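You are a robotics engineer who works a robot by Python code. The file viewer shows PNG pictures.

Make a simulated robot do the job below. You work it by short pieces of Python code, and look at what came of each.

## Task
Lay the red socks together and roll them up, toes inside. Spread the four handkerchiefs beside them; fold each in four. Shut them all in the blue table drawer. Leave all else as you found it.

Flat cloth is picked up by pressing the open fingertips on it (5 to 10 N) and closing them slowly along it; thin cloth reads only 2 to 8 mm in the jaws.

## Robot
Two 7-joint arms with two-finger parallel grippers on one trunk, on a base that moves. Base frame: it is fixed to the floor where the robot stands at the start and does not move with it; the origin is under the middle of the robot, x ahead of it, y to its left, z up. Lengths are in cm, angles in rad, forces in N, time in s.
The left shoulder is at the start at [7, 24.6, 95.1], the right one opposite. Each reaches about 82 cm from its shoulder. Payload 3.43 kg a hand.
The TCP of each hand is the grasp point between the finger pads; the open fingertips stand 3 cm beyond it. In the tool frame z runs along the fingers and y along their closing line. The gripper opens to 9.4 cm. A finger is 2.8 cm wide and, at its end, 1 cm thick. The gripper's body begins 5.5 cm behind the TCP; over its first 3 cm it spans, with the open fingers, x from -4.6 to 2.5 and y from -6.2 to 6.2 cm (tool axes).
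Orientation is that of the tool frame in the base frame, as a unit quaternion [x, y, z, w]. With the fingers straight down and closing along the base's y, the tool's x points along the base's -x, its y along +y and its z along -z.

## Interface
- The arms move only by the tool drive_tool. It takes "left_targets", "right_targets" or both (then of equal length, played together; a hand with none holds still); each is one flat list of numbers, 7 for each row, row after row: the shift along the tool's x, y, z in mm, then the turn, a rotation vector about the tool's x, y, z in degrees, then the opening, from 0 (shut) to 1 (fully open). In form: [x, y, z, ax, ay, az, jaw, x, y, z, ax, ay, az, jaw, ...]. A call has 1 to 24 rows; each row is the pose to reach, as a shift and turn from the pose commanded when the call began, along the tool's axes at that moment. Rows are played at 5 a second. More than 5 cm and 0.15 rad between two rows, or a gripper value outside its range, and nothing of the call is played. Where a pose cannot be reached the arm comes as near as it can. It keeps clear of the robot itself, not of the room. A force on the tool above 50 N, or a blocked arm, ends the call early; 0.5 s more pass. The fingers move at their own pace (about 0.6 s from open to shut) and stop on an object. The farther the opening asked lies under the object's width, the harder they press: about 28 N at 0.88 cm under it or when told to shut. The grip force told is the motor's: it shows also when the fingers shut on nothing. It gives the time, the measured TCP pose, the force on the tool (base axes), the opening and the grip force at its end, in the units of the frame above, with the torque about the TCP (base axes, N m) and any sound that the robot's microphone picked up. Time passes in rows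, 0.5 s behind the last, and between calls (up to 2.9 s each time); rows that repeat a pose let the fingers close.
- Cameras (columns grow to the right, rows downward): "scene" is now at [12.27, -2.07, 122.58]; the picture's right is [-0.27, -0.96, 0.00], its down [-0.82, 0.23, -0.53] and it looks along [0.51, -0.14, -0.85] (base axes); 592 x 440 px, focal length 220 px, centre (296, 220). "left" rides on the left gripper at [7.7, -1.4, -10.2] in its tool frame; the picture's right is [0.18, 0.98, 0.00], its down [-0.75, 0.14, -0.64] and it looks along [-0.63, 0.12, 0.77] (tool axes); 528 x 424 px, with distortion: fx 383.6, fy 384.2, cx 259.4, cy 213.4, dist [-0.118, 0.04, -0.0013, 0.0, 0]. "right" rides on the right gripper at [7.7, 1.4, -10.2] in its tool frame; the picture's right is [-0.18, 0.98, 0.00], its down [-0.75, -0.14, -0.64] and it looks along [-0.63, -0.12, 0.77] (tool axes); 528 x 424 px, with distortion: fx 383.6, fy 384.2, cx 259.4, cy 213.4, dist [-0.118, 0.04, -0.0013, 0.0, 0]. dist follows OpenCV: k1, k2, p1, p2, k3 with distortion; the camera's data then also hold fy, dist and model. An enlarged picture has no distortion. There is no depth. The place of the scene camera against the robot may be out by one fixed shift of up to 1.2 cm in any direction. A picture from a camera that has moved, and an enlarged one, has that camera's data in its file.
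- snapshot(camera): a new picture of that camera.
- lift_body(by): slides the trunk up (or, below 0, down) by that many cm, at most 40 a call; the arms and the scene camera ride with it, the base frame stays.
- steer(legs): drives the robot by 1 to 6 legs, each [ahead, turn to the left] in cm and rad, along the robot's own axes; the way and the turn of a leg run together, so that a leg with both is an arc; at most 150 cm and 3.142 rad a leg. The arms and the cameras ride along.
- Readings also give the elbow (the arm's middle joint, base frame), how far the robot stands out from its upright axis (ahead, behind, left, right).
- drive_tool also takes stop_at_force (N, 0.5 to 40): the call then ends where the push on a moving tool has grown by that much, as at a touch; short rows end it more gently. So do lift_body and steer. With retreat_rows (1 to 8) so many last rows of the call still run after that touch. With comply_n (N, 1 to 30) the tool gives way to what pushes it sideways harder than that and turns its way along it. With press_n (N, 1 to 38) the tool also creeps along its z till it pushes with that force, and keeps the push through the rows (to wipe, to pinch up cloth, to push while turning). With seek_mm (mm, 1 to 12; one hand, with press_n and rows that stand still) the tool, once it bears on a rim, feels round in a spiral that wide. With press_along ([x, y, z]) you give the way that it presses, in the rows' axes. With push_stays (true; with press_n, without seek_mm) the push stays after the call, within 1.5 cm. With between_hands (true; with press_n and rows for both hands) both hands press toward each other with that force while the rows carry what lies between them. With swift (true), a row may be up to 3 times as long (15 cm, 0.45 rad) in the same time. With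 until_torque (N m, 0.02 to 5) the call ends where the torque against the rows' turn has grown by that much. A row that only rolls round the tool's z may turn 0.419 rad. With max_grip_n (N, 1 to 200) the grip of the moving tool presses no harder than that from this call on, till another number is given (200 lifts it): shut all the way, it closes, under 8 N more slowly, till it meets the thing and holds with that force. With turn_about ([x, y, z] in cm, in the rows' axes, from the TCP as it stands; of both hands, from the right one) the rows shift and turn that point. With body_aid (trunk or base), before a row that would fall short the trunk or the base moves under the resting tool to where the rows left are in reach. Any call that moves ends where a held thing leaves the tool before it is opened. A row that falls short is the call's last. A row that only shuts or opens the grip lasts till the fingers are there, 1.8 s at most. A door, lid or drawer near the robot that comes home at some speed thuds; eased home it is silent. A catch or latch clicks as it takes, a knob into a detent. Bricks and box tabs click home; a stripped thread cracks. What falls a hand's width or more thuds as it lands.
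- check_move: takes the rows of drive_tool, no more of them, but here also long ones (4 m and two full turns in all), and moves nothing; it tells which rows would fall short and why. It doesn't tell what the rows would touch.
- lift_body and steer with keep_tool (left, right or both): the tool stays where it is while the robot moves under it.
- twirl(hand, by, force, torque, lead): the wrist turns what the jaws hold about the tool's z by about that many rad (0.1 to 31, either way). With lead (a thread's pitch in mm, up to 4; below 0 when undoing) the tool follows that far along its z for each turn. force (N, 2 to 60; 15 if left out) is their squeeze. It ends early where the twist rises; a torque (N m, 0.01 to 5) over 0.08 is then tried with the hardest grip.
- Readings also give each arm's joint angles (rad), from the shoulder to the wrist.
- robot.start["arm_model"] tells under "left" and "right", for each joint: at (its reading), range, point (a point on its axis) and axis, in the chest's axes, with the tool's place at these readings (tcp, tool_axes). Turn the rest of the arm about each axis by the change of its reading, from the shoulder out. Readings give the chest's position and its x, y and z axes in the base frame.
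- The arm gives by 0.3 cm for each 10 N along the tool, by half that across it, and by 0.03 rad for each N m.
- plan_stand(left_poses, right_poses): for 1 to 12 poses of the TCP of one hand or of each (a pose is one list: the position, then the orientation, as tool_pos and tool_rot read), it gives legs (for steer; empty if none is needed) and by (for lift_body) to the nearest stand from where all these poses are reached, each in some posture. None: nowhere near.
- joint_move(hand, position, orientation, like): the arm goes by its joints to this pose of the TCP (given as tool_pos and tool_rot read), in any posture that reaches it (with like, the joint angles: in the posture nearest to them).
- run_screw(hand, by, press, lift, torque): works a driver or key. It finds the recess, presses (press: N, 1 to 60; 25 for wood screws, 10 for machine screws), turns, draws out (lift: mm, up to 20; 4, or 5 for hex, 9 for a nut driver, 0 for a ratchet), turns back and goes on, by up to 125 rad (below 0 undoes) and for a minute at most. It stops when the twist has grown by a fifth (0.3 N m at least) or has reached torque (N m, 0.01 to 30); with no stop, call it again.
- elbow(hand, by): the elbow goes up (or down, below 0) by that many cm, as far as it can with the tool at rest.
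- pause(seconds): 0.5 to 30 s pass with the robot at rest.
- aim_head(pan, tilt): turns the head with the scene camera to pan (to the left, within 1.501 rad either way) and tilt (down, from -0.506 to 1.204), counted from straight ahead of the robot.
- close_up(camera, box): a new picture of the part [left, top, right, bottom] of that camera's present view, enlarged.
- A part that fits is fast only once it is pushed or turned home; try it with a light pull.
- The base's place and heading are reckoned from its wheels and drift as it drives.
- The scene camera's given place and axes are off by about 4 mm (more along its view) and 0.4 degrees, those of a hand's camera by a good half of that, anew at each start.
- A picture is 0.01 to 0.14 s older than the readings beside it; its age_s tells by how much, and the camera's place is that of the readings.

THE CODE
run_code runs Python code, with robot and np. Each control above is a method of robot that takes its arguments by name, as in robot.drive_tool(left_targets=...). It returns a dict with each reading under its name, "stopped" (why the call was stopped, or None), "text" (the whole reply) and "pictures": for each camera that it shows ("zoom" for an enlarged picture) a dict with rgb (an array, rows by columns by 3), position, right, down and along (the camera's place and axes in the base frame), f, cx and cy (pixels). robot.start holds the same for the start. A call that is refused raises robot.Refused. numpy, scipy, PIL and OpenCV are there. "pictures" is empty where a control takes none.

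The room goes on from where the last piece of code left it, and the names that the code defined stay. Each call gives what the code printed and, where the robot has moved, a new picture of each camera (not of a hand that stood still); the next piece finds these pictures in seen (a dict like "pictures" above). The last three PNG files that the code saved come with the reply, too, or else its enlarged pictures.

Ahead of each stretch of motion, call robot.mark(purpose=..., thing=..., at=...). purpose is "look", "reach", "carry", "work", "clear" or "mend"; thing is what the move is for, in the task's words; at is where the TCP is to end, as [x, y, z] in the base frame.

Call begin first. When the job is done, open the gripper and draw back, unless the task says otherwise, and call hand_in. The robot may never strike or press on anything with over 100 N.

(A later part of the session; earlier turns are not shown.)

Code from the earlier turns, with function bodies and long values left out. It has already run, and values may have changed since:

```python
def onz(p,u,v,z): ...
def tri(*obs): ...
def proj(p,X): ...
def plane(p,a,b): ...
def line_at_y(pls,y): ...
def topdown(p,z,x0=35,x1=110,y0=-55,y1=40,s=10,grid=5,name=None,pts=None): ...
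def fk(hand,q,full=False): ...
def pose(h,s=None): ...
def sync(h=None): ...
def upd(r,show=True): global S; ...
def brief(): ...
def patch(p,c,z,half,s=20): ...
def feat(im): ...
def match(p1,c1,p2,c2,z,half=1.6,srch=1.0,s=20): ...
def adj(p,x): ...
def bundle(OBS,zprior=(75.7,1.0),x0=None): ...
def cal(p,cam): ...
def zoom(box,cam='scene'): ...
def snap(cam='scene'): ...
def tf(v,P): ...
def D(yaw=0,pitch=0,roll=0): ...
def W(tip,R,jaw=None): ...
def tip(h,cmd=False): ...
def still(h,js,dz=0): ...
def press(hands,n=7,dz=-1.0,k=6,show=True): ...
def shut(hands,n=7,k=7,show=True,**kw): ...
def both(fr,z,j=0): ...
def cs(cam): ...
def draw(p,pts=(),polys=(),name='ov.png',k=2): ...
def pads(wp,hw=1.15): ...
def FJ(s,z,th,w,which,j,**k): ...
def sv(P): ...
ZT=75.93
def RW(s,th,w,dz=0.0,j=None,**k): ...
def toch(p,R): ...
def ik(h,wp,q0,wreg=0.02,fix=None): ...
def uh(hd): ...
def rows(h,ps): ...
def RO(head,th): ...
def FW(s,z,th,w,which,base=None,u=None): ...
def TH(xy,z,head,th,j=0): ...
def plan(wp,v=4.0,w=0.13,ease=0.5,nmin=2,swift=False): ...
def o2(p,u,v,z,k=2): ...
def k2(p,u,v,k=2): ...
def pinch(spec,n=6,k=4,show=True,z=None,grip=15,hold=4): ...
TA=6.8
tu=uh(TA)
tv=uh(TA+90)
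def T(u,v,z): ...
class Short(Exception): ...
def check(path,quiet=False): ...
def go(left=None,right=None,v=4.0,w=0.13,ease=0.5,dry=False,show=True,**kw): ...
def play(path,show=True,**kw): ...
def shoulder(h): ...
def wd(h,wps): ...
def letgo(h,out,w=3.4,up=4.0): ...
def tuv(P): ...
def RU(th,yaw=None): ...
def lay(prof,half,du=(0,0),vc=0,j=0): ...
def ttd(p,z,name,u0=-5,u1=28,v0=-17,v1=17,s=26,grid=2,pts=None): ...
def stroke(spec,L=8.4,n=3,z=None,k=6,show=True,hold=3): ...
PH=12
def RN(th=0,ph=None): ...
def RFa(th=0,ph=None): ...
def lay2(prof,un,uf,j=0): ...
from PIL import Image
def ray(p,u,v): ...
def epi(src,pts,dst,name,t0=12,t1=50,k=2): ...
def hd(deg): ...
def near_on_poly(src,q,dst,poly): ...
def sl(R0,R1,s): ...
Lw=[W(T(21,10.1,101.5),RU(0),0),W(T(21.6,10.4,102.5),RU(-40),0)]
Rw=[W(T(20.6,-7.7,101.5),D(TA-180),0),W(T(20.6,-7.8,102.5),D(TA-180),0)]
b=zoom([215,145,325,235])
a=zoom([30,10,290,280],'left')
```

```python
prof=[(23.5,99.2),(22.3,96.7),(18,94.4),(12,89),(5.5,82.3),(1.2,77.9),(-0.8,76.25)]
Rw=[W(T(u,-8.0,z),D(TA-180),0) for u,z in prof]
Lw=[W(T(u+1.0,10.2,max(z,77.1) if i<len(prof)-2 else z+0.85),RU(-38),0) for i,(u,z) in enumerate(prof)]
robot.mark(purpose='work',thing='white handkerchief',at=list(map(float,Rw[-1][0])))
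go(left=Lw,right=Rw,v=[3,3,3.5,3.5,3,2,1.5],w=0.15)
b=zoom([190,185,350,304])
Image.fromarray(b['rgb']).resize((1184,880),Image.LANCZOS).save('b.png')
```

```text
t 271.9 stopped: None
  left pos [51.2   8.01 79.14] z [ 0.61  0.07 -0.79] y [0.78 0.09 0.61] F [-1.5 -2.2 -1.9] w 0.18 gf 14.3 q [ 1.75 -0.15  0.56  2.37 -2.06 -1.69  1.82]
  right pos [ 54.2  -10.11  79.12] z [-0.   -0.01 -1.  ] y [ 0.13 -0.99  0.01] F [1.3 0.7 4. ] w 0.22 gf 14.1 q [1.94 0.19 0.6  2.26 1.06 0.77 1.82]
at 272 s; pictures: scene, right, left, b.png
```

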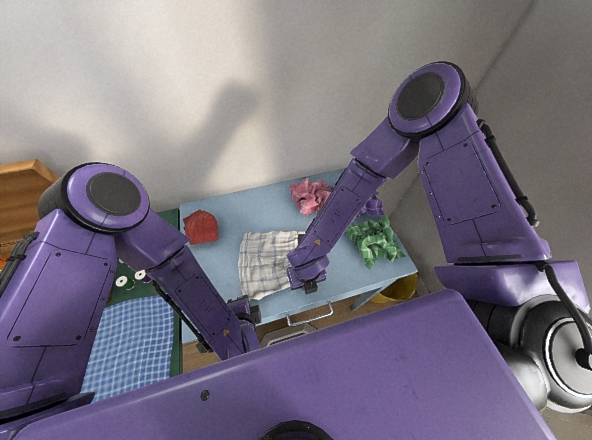

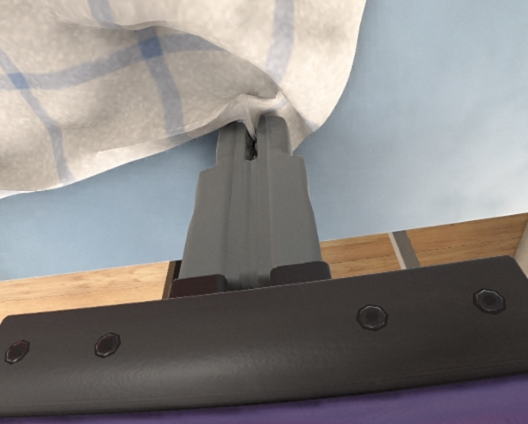

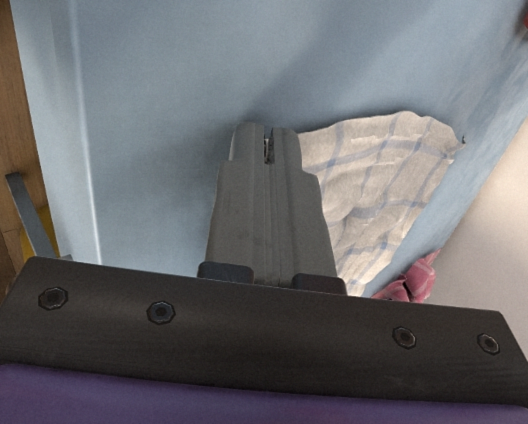

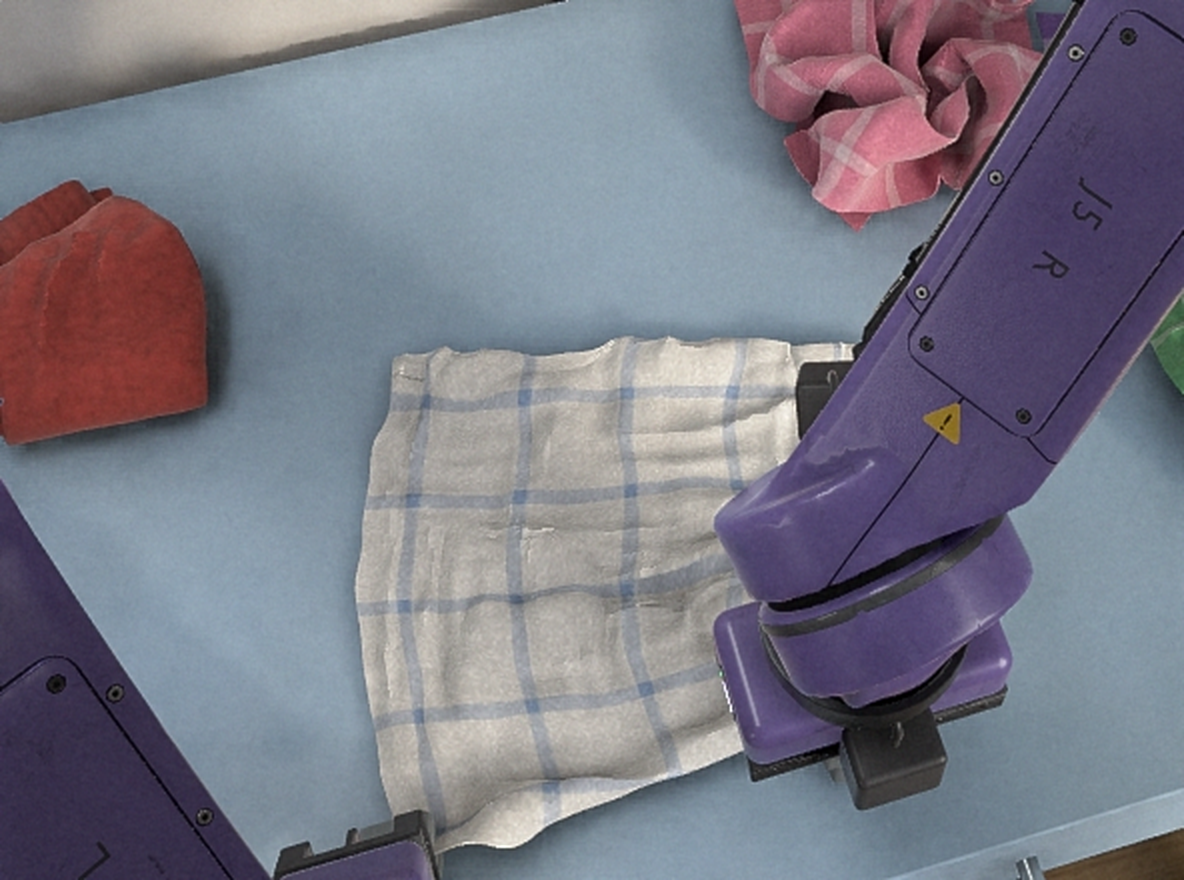

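```python
tl=tip('left',True); RL=RU(-38); yl=RL.apply([0,1,0]); print(yl)
Rl=letgo('right',-tv,3.4,4.0)
Lw=[W(tl+yl*0.45-tu*0.2,RL,0.9/9.4),W(tl+yl*0.9-tu*1.6,RL,1.8/9.4),W(tl+yl*0.9-tu*3.0+tv*0.5+np.array([0,0,1.5]),RL,2.2/9.4)]
Lw+=[W(T(2,13,84),RU(-22),3.7/9.4),W(T(9,15,85),RU(0),3.7/9.4)]
Rl+=[W(T(2.5,-14,85),D(TA-150),3.7/9.4),W(T(9,-16,85),RU(0),3.7/9.4)]
robot.mark(purpose='clear',thing='white handkerchief',at=list(map(float,Rl[-1][0])))
go(left=Lw,right=Rl,v=[1,1,2,4,4],w=0.15)
b=zoom([190,185,350,304])
ttd(b,ZT+0.2,'m.png')
```

```text
[0.78 0.09 0.62]
16 rows: left hand would fall short: row 5, 6, 7, 8, 9, 10, 11, 12, 13, 14, 15, 16 (row 5: the arm would meet the robot's body; short by 1.1 cm and 0.035 rad; another posture of the arm reaches the last pose; with body_aid the robot looks for a place from which the rows are in reach)
Traceback (most recent call last):
  File "code108", line 7, in <module>
    go(left=Lw,right=Rl,v=[1,1,2,4,4],w=0.15)
    ~~^^^^^^^^^^^^^^^^^^^^^^^^^^^^^^^^^^^^^^^
  File "code56", line 13, in go
    if not check(path,True)['ok']: raise Short('path not in reach')
                                   ^^^^^^^^^^^^^^^^^^^^^^^^^^^^^^^^
Short: path not in reach
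at 272 s; pictures: scene
```

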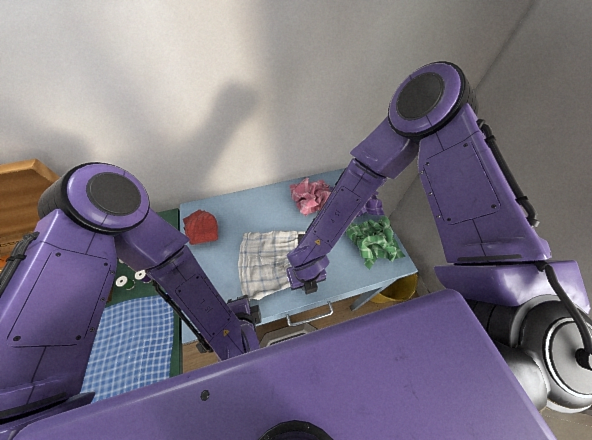

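```python
Rl=letgo('right',-tv,3.4,4.0)
Lw=[W(tl+yl*0.45-tu*0.1,RU(-37),0.9/9.4),W(tl+yl*0.8-tu*1.5+tv*0.6,RU(-32),1.8/9.4),W(tl+yl*0.8-tu*3.0+tv*1.8+np.array([0,0,1.2]),RU(-24),2.2/9.4)]
Lw+=[W(T(2,14,84),RU(-12),3.7/9.4),W(T(9,15,85),RU(0),3.7/9.4)]
Rl+=[W(T(2.5,-14,85),D(TA-150),3.7/9.4),W(T(9,-16,85),RU(0),3.7/9.4)]
robot.mark(purpose='clear',thing='white handkerchief',at=list(map(float,Rl[-1][0])))
go(left=Lw,right=Rl,v=[1,1,2,4,4],w=0.15)
b=zoom([190,185,350,304])
ttd(b,ZT+0.2,'m.png');
```

```text
16 rows: left hand would fall short: row 6, 7 (row 6: joint 4 at its end (1 is at the shoulder); short by 1.7 cm and 0.035 rad; another posture of the arm reaches the last pose; with body_aid the robot looks for a place from which the rows are in reach)
Traceback (most recent call last):
  File "code109", line 6, in <module>
    go(left=Lw,right=Rl,v=[1,1,2,4,4],w=0.15)
    ~~^^^^^^^^^^^^^^^^^^^^^^^^^^^^^^^^^^^^^^^
  File "code56", line 13, in go
    if not check(path,True)['ok']: raise Short('path not in reach')
                                   ^^^^^^^^^^^^^^^^^^^^^^^^^^^^^^^^
Short: path not in reach
at 272 s; pictures: scene
```

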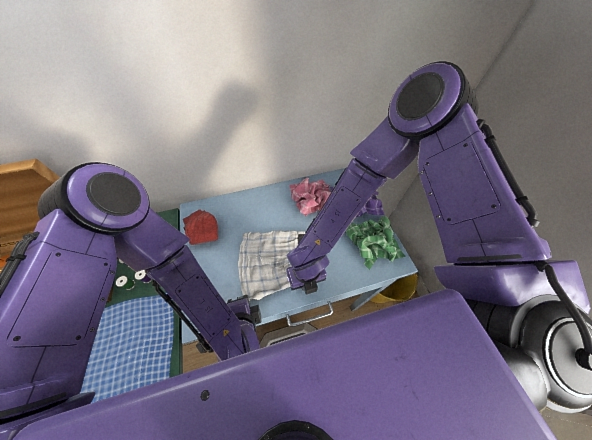

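```python
Lw=[W(tl+yl*0.45-tu*0.1,RU(-36),0.9/9.4),W(tl+yl*0.7-tu*1.5+tv*0.4,RU(-28),1.8/9.4),W(tl+yl*0.7-tu*2.8+tv*1.2+np.array([0,0,1.0]),RU(-16),2.2/9.4)]
Lw+=[W(T(2.5,13,82.5),RU(0),3.7/9.4),W(T(9,15,85),RU(0),3.7/9.4)]
print(wd('left',Lw))
robot.mark(purpose='clear',thing='white handkerchief',at=list(map(float,Rl[-1][0])))
go(left=Lw,right=Rl,v=[1,1,2,4,4],w=0.15)
b=zoom([190,185,350,304])
ttd(b,ZT+0.2,'m.png');
```

```text
[28.67 27.62 26.64 30.42 34.33]
t 275.6 stopped: None
  left pos [61.23 14.06 87.6 ] z [ 0. -0. -1.] y [ 0.99  0.12 -0.  ] F [0.3 0.  0.2] w 3.59 gf 0.2 q [ 2.21  0.42  0.58  2.17 -1.13 -0.84  0.  ]
  right pos [ 64.89 -16.91  87.65] z [-0. -0. -1.] y [ 0.99  0.12 -0.  ] F [-0.2  0.7 -0.1] w 3.74 gf 0.1 q [ 2.3   0.47  0.45  2.21  1.63  0.77 -0.55]
at 276 s; pictures: scene, right, left, m.png
```

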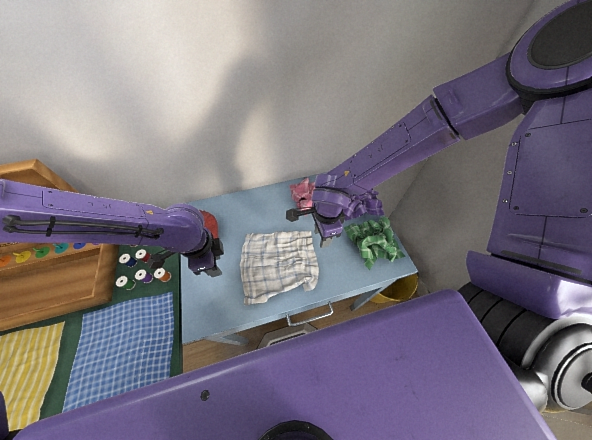

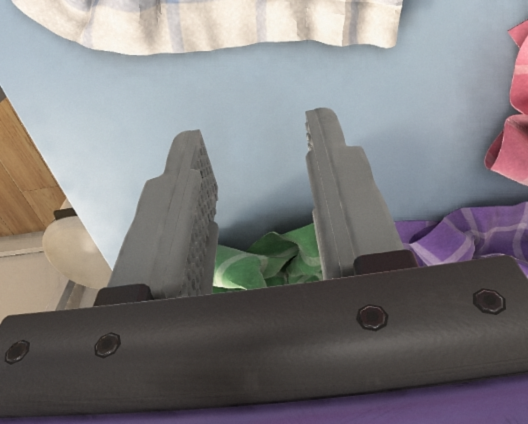

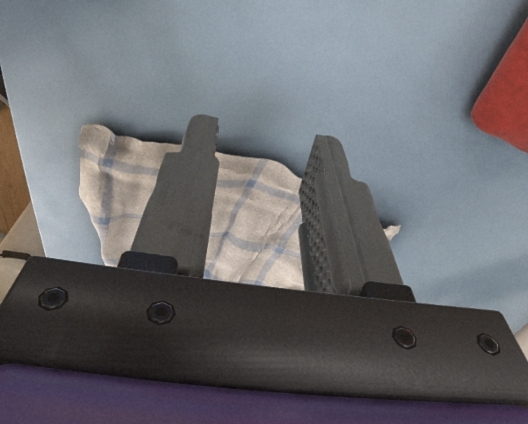

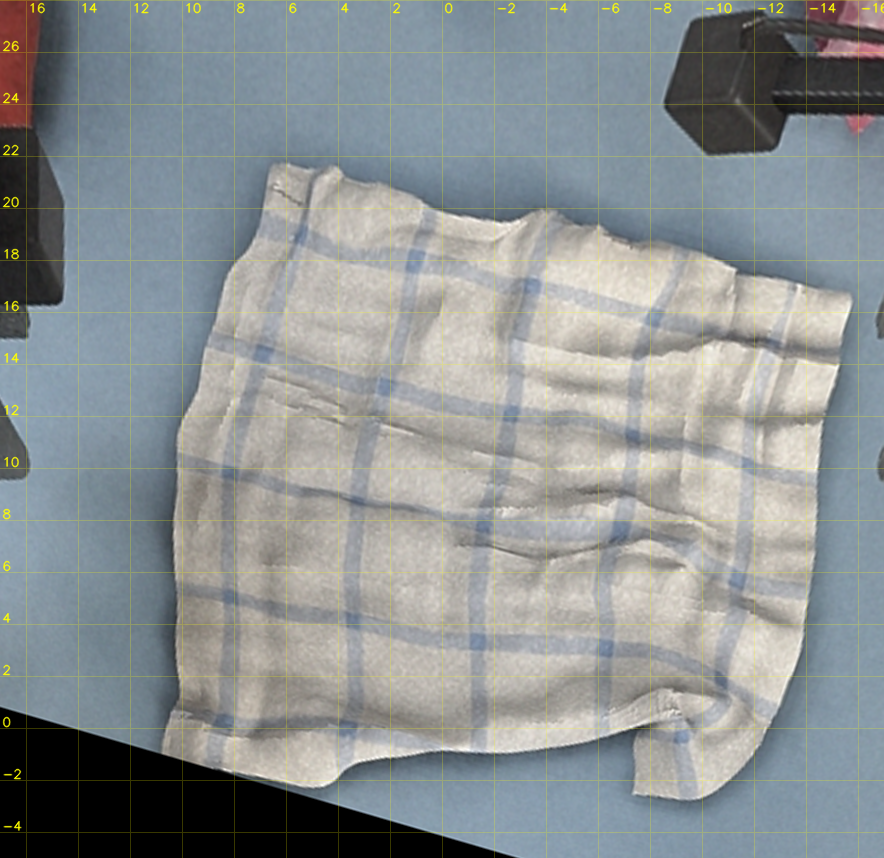

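```python
b=zoom([228,222,338,312])
Image.fromarray(b['rgb']).resize((1184,880),Image.LANCZOS).save('b.png')
ttd(b,ZT+0.3,'m.png',u0=-5,u1=24,v0=-18,v1=13,s=30);
c=zoom([0,0,440,150],'right')
Image.fromarray(c['rgb']).resize((1056,850),Image.LANCZOS).save('c.png')
```

```text
at 276 s; pictures: b.png, m.png, c.png
```

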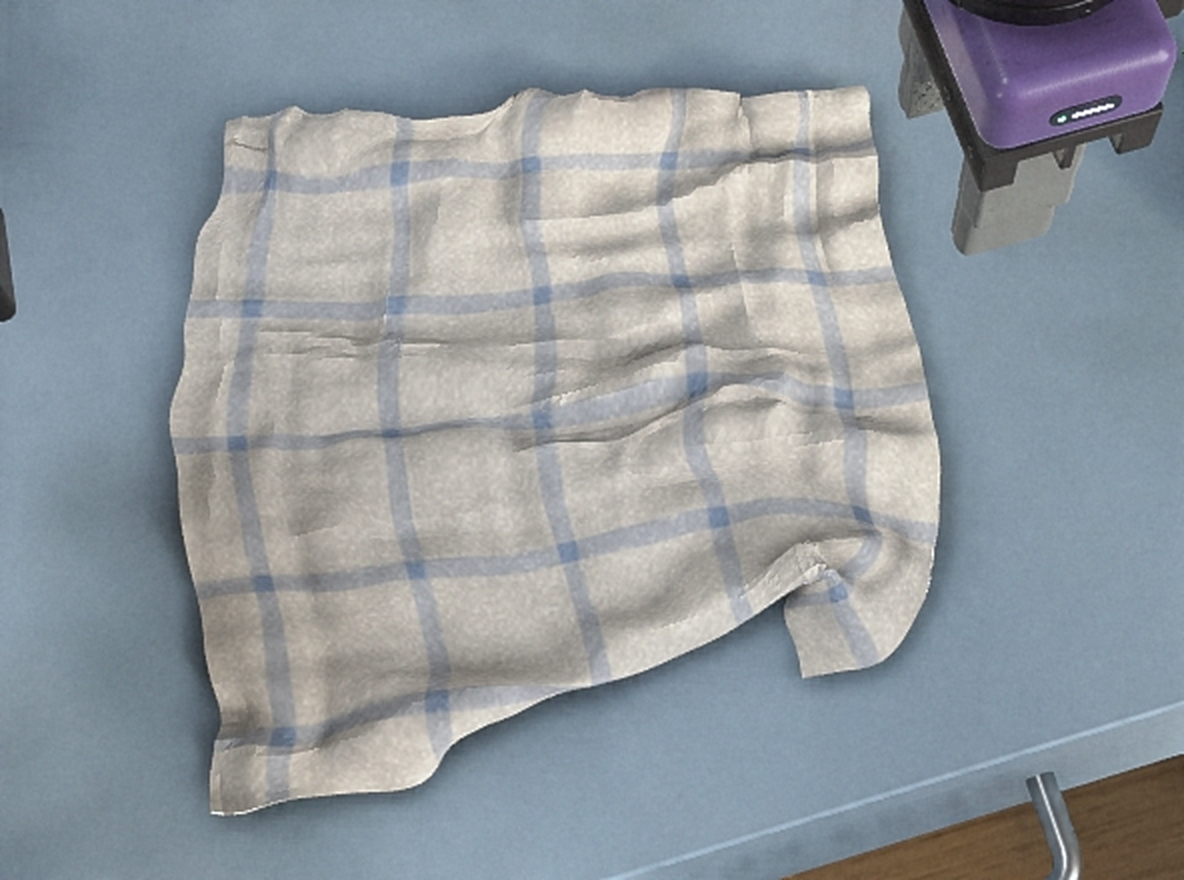

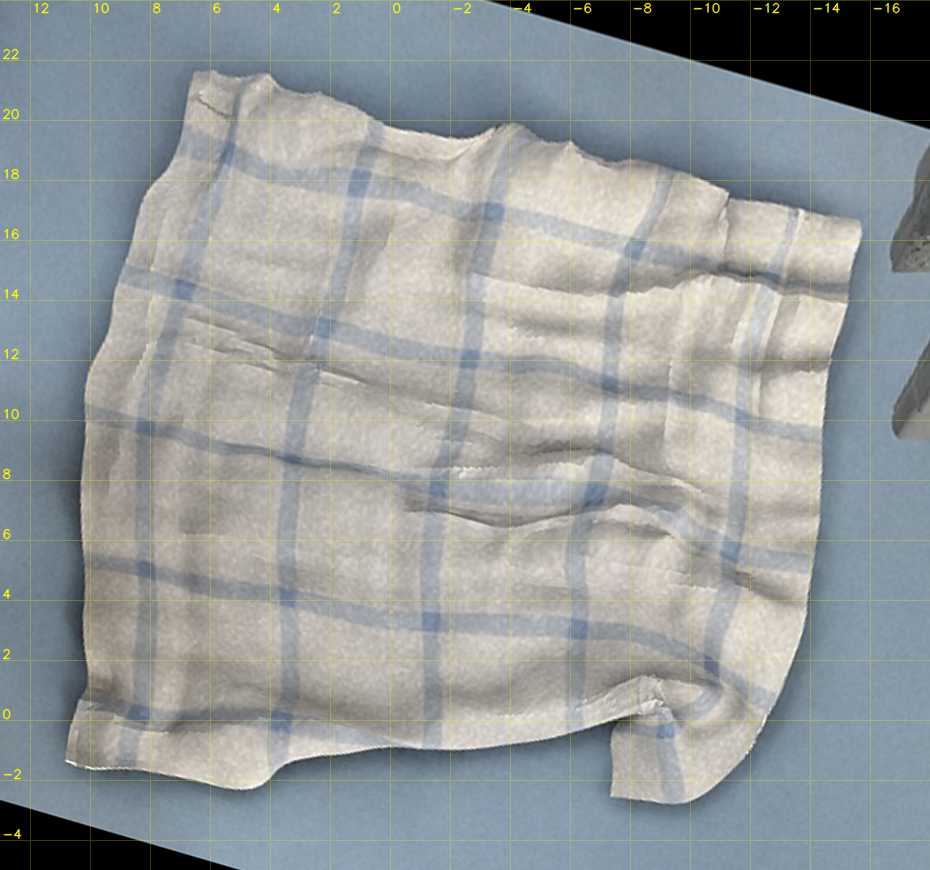

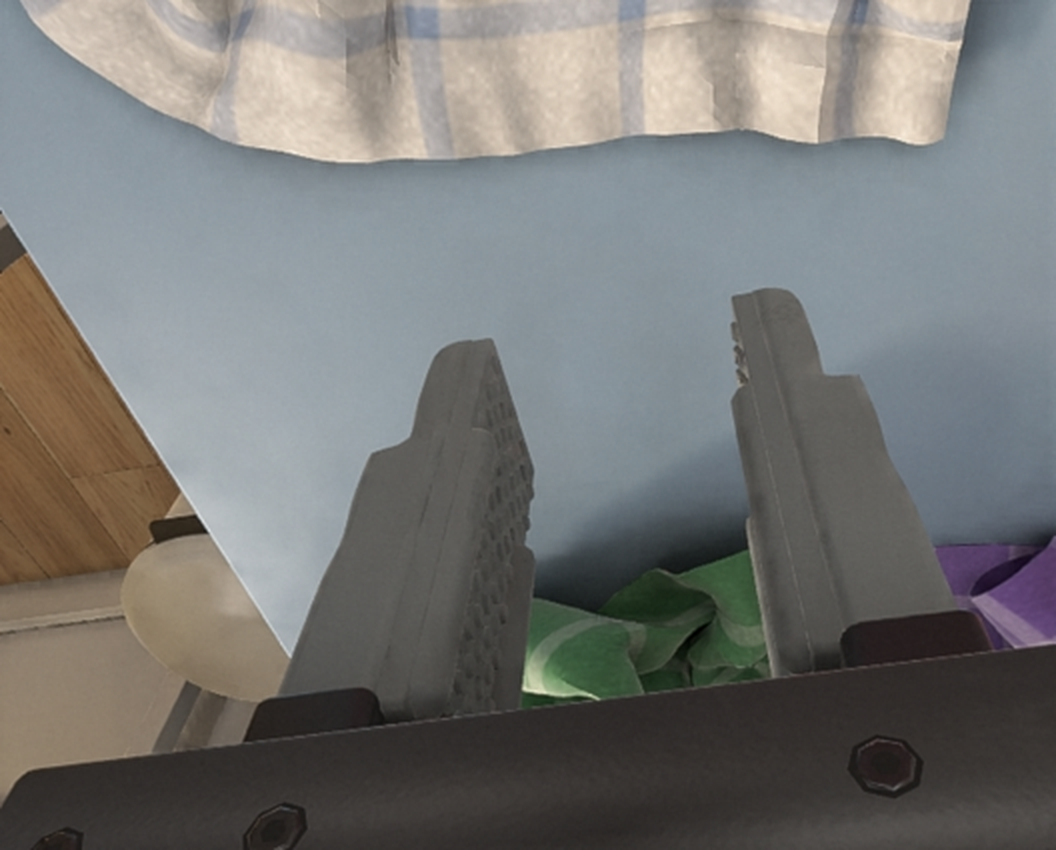

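```python
RP=RU(0,TA-99)
pl=T(10.15,8.8,76.7); pr=T(5.8,-12.7,76.7)
Lw=[W(pl+[0,0,2.5],RP,3.7/9.4),W(pl,RP,3.7/9.4)]
Rw=[W(pr+[0,0,2.5],RP,3.7/9.4),W(pr,RP,3.7/9.4)]
draw(b,polys=[[q-np.array([0,0,0.5]) for q in pp] for pp in pads(Lw[-1])+pads(Rw[-1])],name='ov.png')
robot.mark(purpose='reach',thing='white handkerchief',at=list(map(float,Lw[-1][0])))
go(left=Lw,right=Rw,v=[3.5,1.5],w=0.15,show=False)
pinch({'left':(pl,RP,3.7,(0,0)),'right':(pr,RP,3.7,(0,0))},n=8,k=5)
b2=zoom([215,205,350,312])
Image.fromarray(b2['rgb']).resize((1184,880),Image.LANCZOS).save('b.png')
```

```text
t 280.9 stopped: None
  left pos [63.1   7.96 79.06] z [-0. -0. -1.] y [ 1.   -0.04 -0.  ] F [ 0.6 -0.3 11. ] w 0.22 gf 14.1 q [ 1.92  0.16  0.63  1.9  -1.23 -0.75 -0.04]
  right pos [ 61.17 -13.97  79.06] z [ 0. -0. -1.] y [ 1.   -0.03  0.  ] F [-0.8  1.4  8.7] w 0.22 gf 16.0 q [2.03 0.27 0.46 2.15 1.31 0.61 0.09]
at 281 s; pictures: scene, right, left, ov.png, b.png
```

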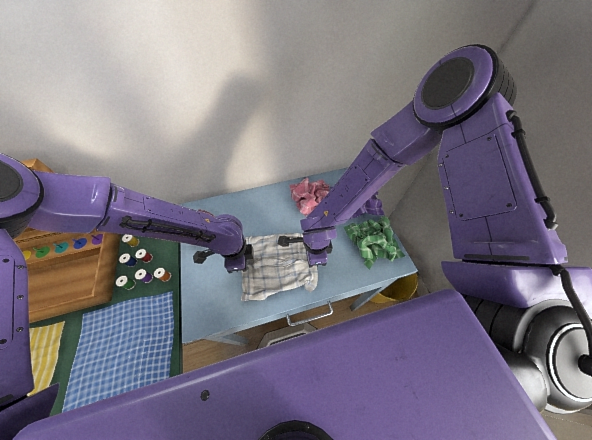

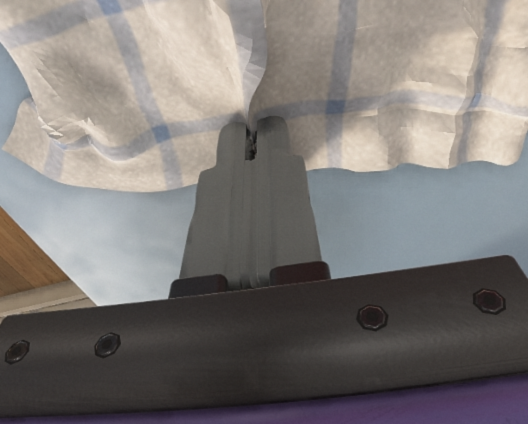

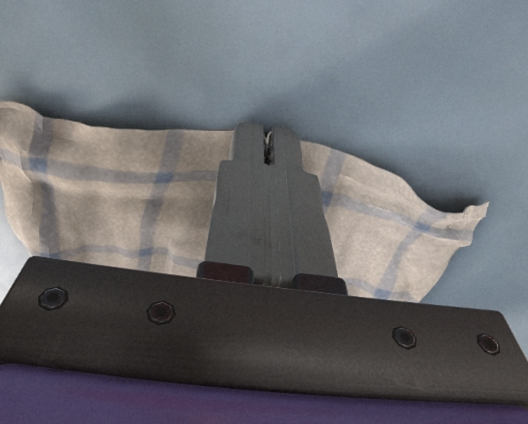

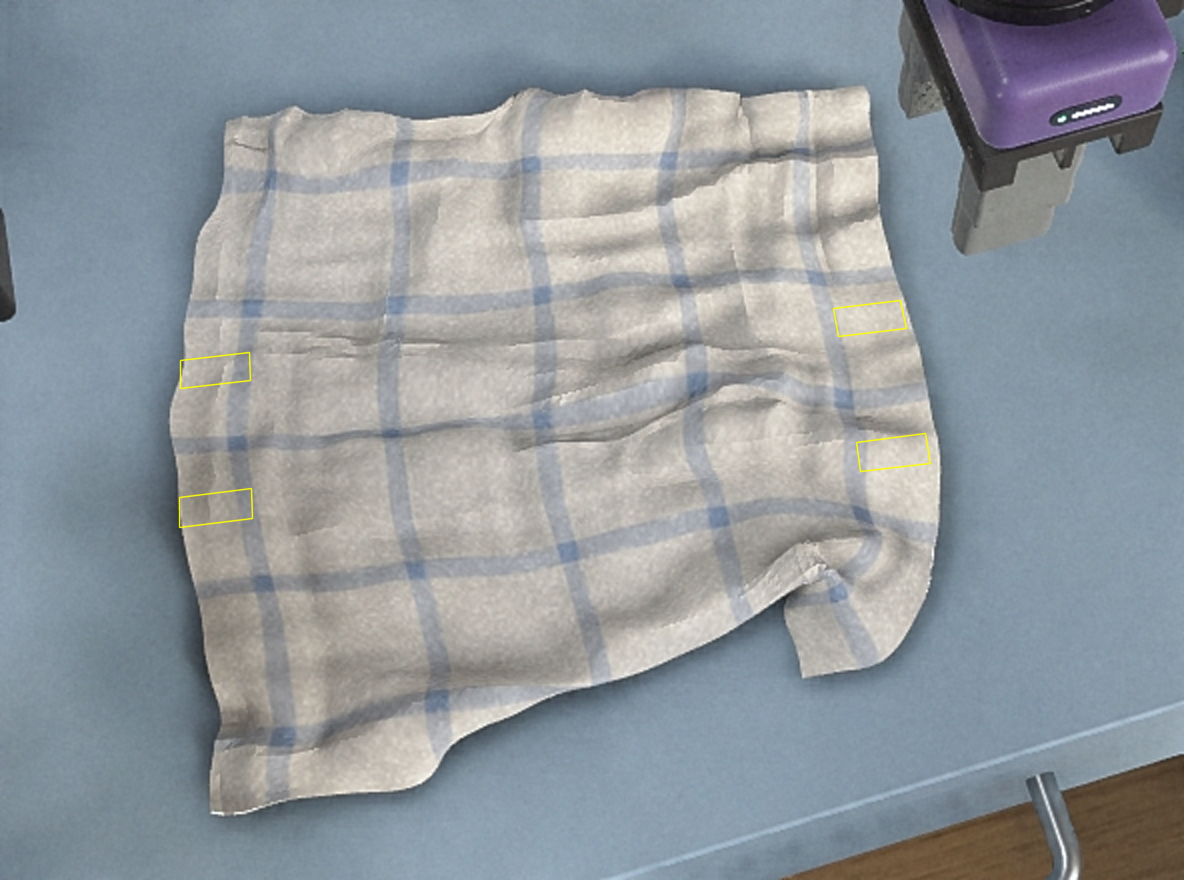

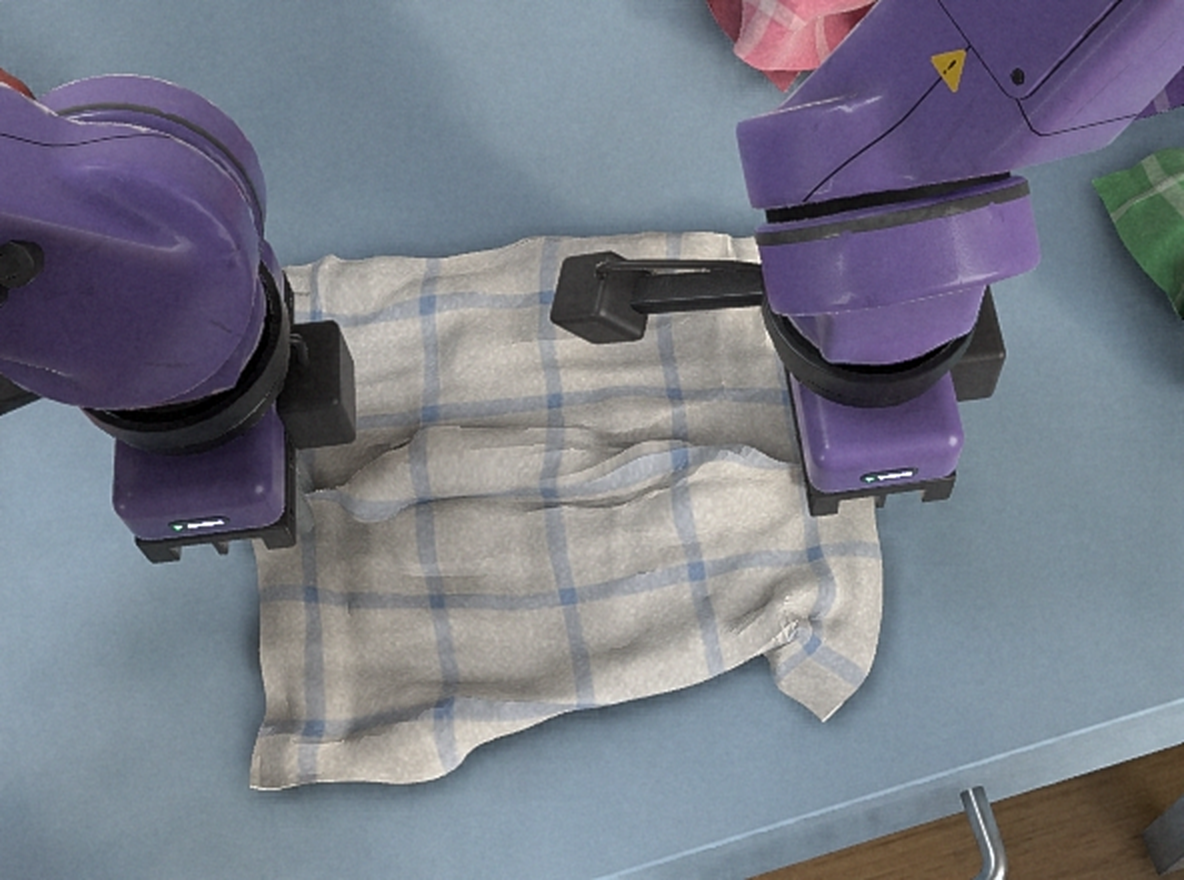

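```python
Lw=[W(T(10.3,8.8,79.5),RP,0),W(T(13,9.6,85.5),RU(0,TA-95),0),W(T(18,10.4,89),RU(0),0)]
Rw=[W(T(6.3,-12.7,79.5),RP,0),W(T(10.8,-12.1,85.5),RU(0,TA-95),0),W(T(18,-11.4,89),RU(0),0)]
robot.mark(purpose='work',thing='white handkerchief',at=list(map(float,Lw[-1][0])))
go(left=Lw,right=Rw,v=[2,3,3],w=0.15)
b=zoom([225,185,335,275])
Image.fromarray(b['rgb']).resize((1184,880),Image.LANCZOS).save('b.png')
```

```text
t 283.1 stopped: None
  left pos [70.66 10.47 91.69] z [-0.01 -0.   -1.  ] y [ 0.99  0.12 -0.01] F [0.4 0.9 0.1] w 0.22 gf 14.5 q [ 2.13  0.33  0.75  1.81 -0.8  -1.07 -0.19]
  right pos [ 73.44 -11.26  91.64] z [-0.01  0.   -1.  ] y [ 0.99  0.12 -0.01] F [-0.6  0.5 -0.4] w 0.22 gf 16.4 q [ 2.19  0.39  0.65  1.84  1.82  1.03 -0.86]
at 284 s; pictures: scene, right, left, b.png
```

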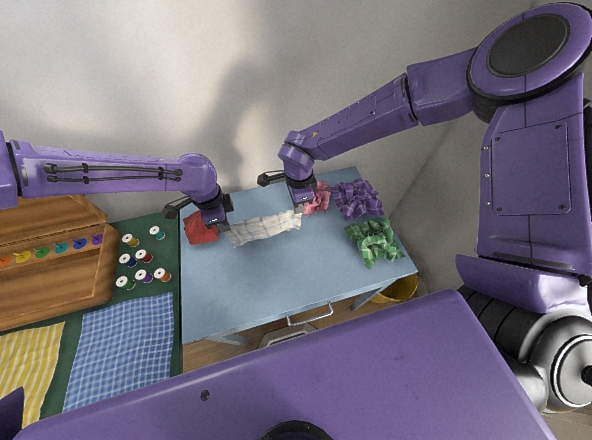

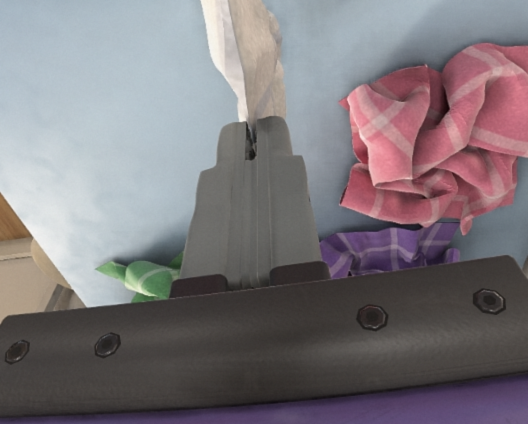

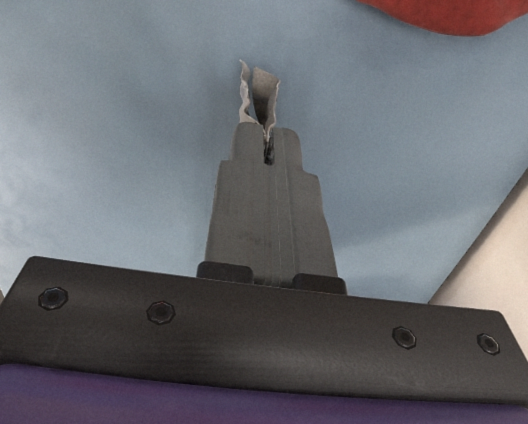

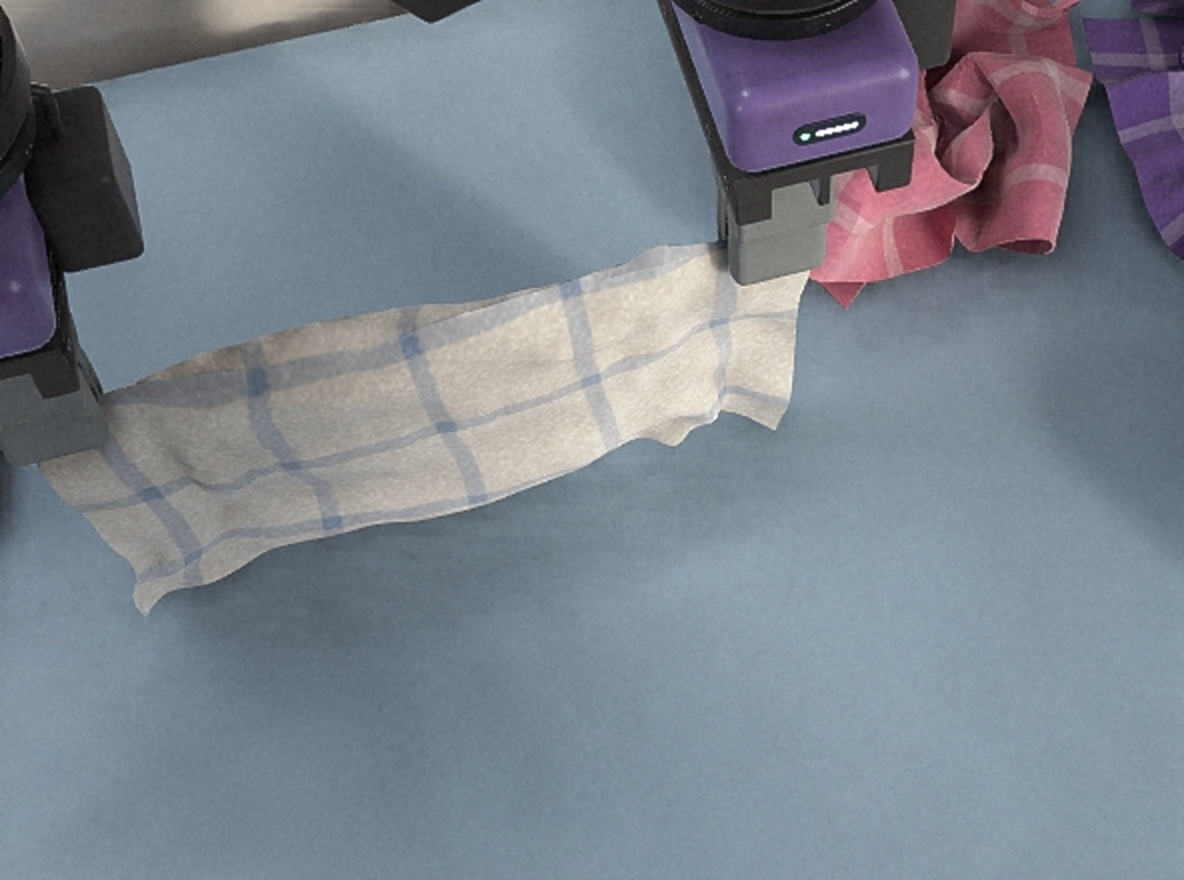

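```python
a=zoom([205,45,315,140],'left'); c=zoom([160,0,330,140],'right')
for p,n in ((a,'a.png'),(c,'c.png')):
    im=Image.fromarray(np.clip((p['rgb']/255.)**0.8*255,0,255).astype(np.uint8)); im.resize((im.size[0]*2,im.size[1]*2),Image.LANCZOS).save(n)
```

```text
at 285 s; pictures: a.png, c.png
```

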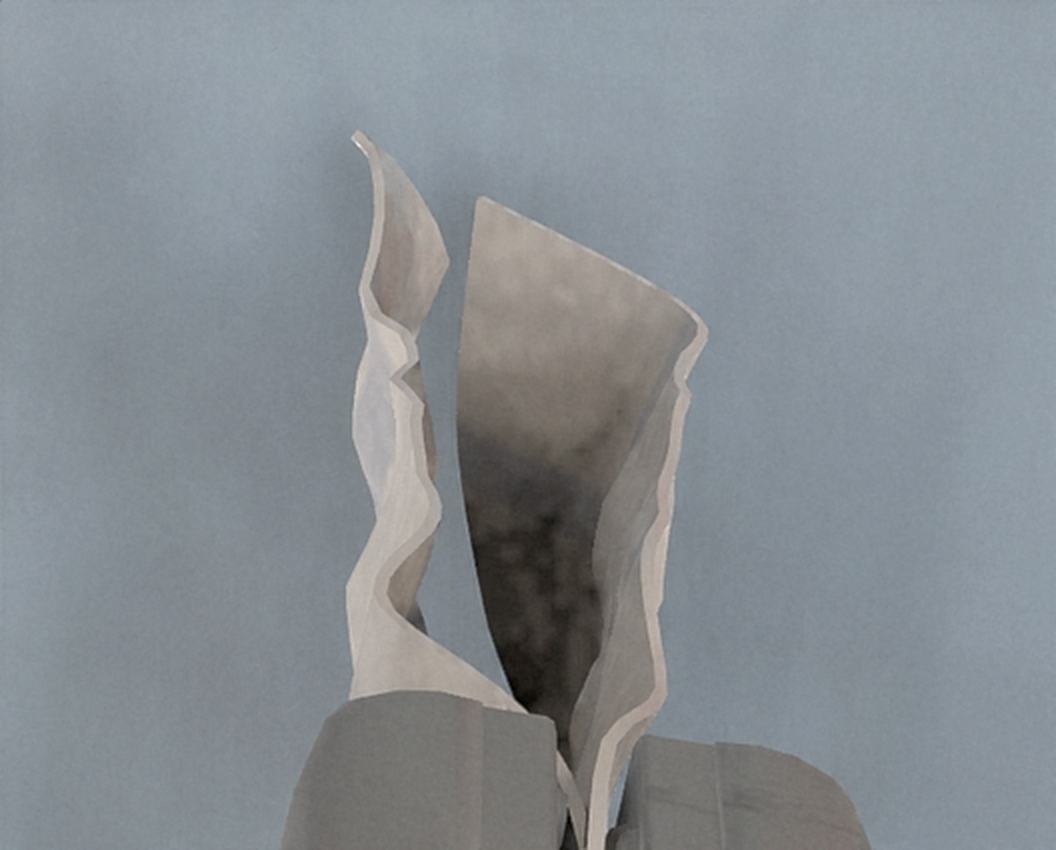

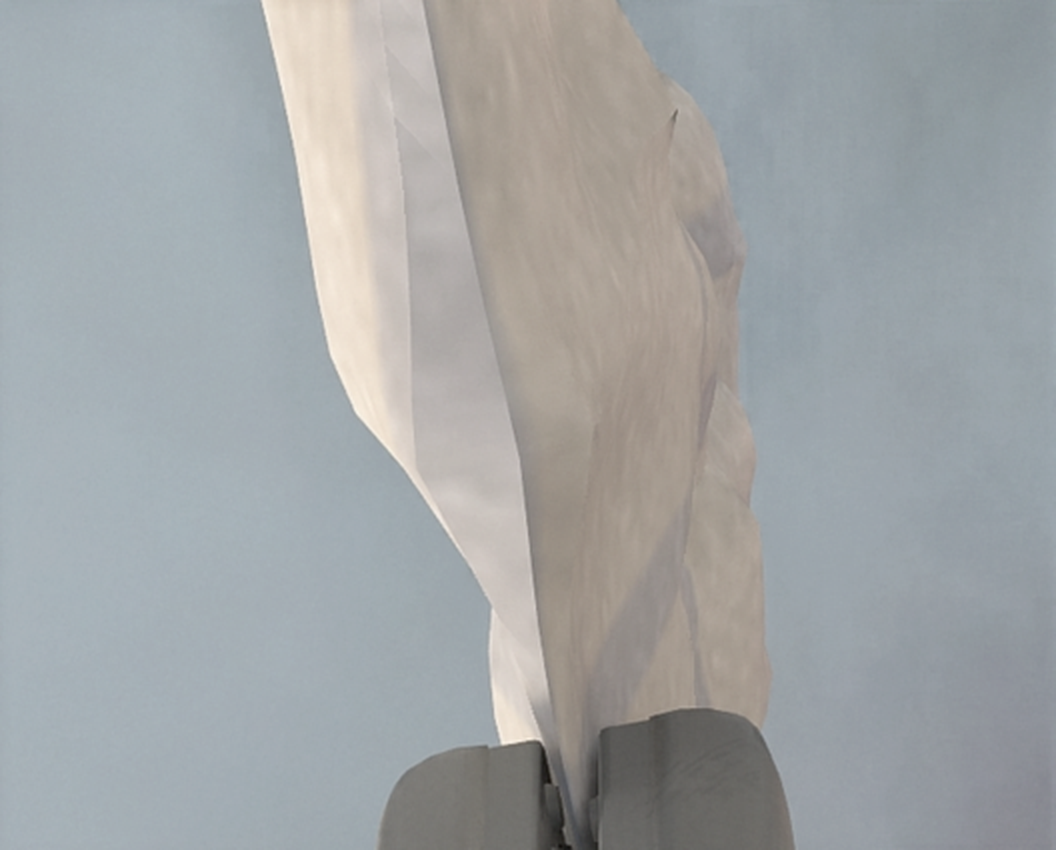

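```python
robot.mark(purpose='work',thing='white handkerchief',at=list(map(float,T(3.6,10.4,79.5))))
go(**lay([(16.3,86.5,-2),(12.6,84.4,-6),(8,80.6,-13),(5,77.9,-20),(3.6,76.75,-24)],10.9,vc=-0.5),v=[3,3,3,2.5,1.5],show=False)
rel=lay([(3.3,77.1,-22,2.0),(2.2,77.7,-18,3.6),(2.0,81,-8,3.6)],10.9,vc=-0.5)
rel['left']+=[W(T(3,12,87),D(TA-50),3.7/9.4)]
rel['right']+=[W(T(9,-15,87),D(TA-130),3.7/9.4)]
robot.mark(purpose='clear',thing='white handkerchief',at=list(map(float,rel['left'][-1][0])))
go(**rel,v=[1,1,2.5,4],w=0.15)
b=zoom([228,232,338,312])
Image.fromarray(b['rgb']).resize((1184,880),Image.LANCZOS).save('b.png')
ttd(b,ZT+0.5,'m.png',u0=-1,u1=19,v0=-16,v1=15,s=32);
```

```text
t 289.5 stopped: None
  left pos [55.53 10.27 89.67] z [-0.  0. -1.] y [0.68 0.73 0.  ] F [0.8 0.3 0. ] w 3.55 gf 0.0 q [ 2.37  0.24  0.61  2.35 -1.09 -0.7   0.86]
  right pos [ 64.9  -15.92  89.68] z [-0. -0. -1.] y [ 0.84 -0.55 -0.  ] F [-0.3  0.9 -0.7] w 3.63 gf 0.0 q [2.32 0.51 0.51 2.22 1.63 0.86 0.12]
at 289 s; pictures: scene, right, left, b.png, m.png
```

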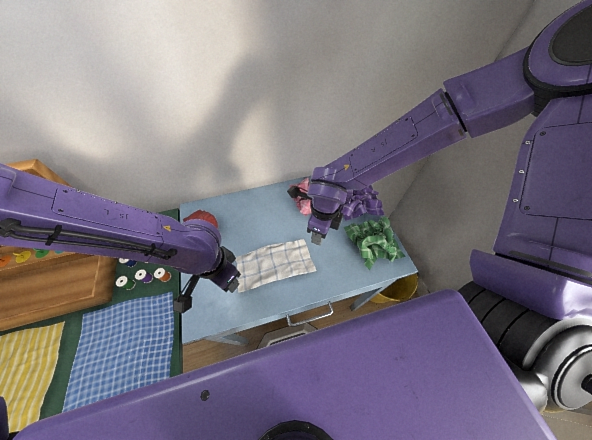

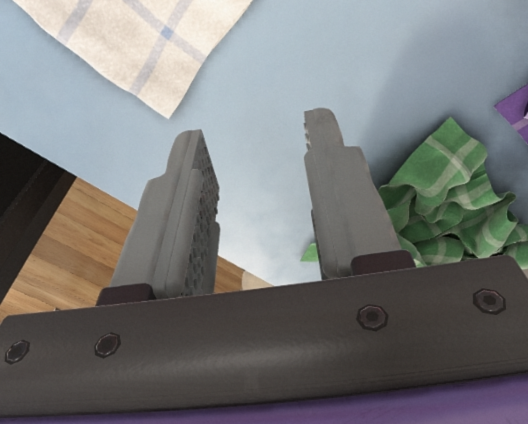

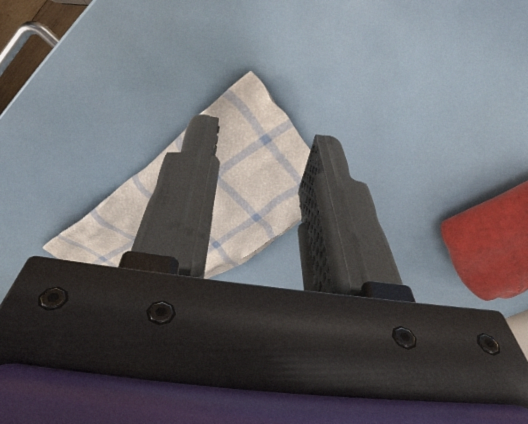

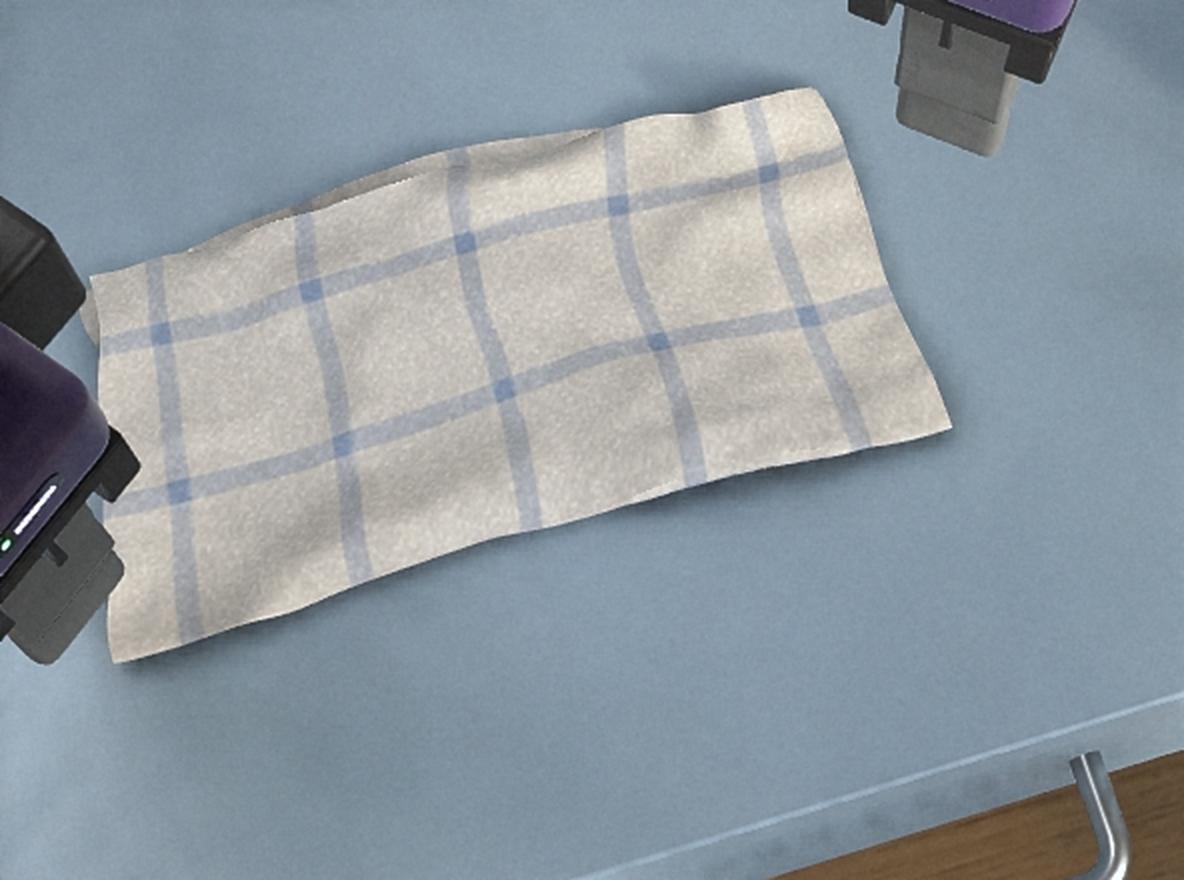

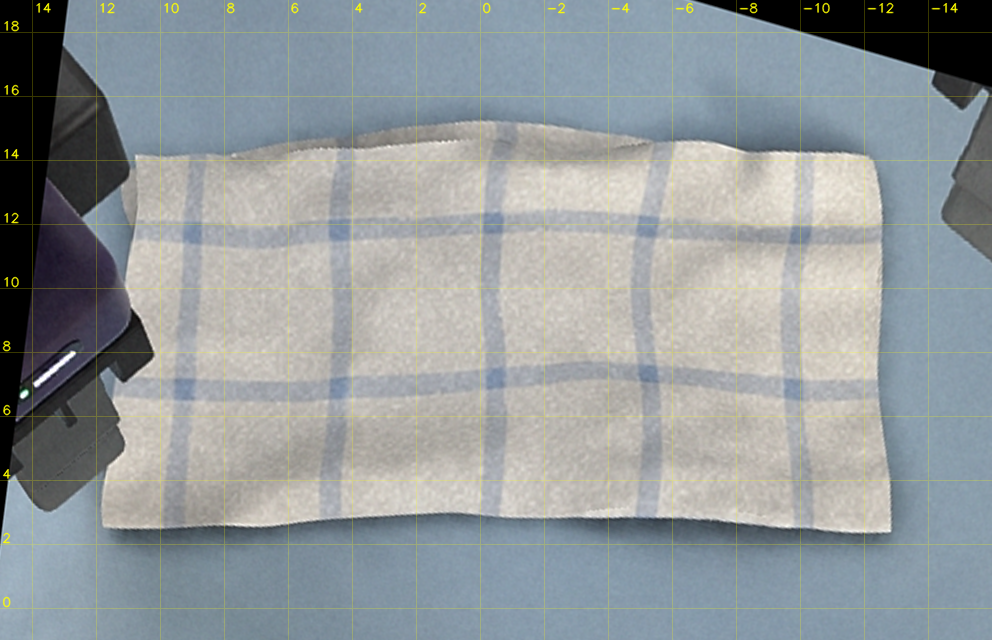

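```python
b3=zoom([256,236,296,262])
Image.fromarray(b3['rgb']).resize((1184,880),Image.LANCZOS).save('b.png')
ttd(b3,ZT+0.3,'m.png',u0=10,u1=17,v0=-7,v1=6,s=80,grid=1);
c=zoom([0,0,260,130],'right')
Image.fromarray(c['rgb']).resize((1056,850),Image.LANCZOS).save('c.png')
print(PH)
```

```text
12
at 289 s; pictures: b.png, m.png, c.png
```

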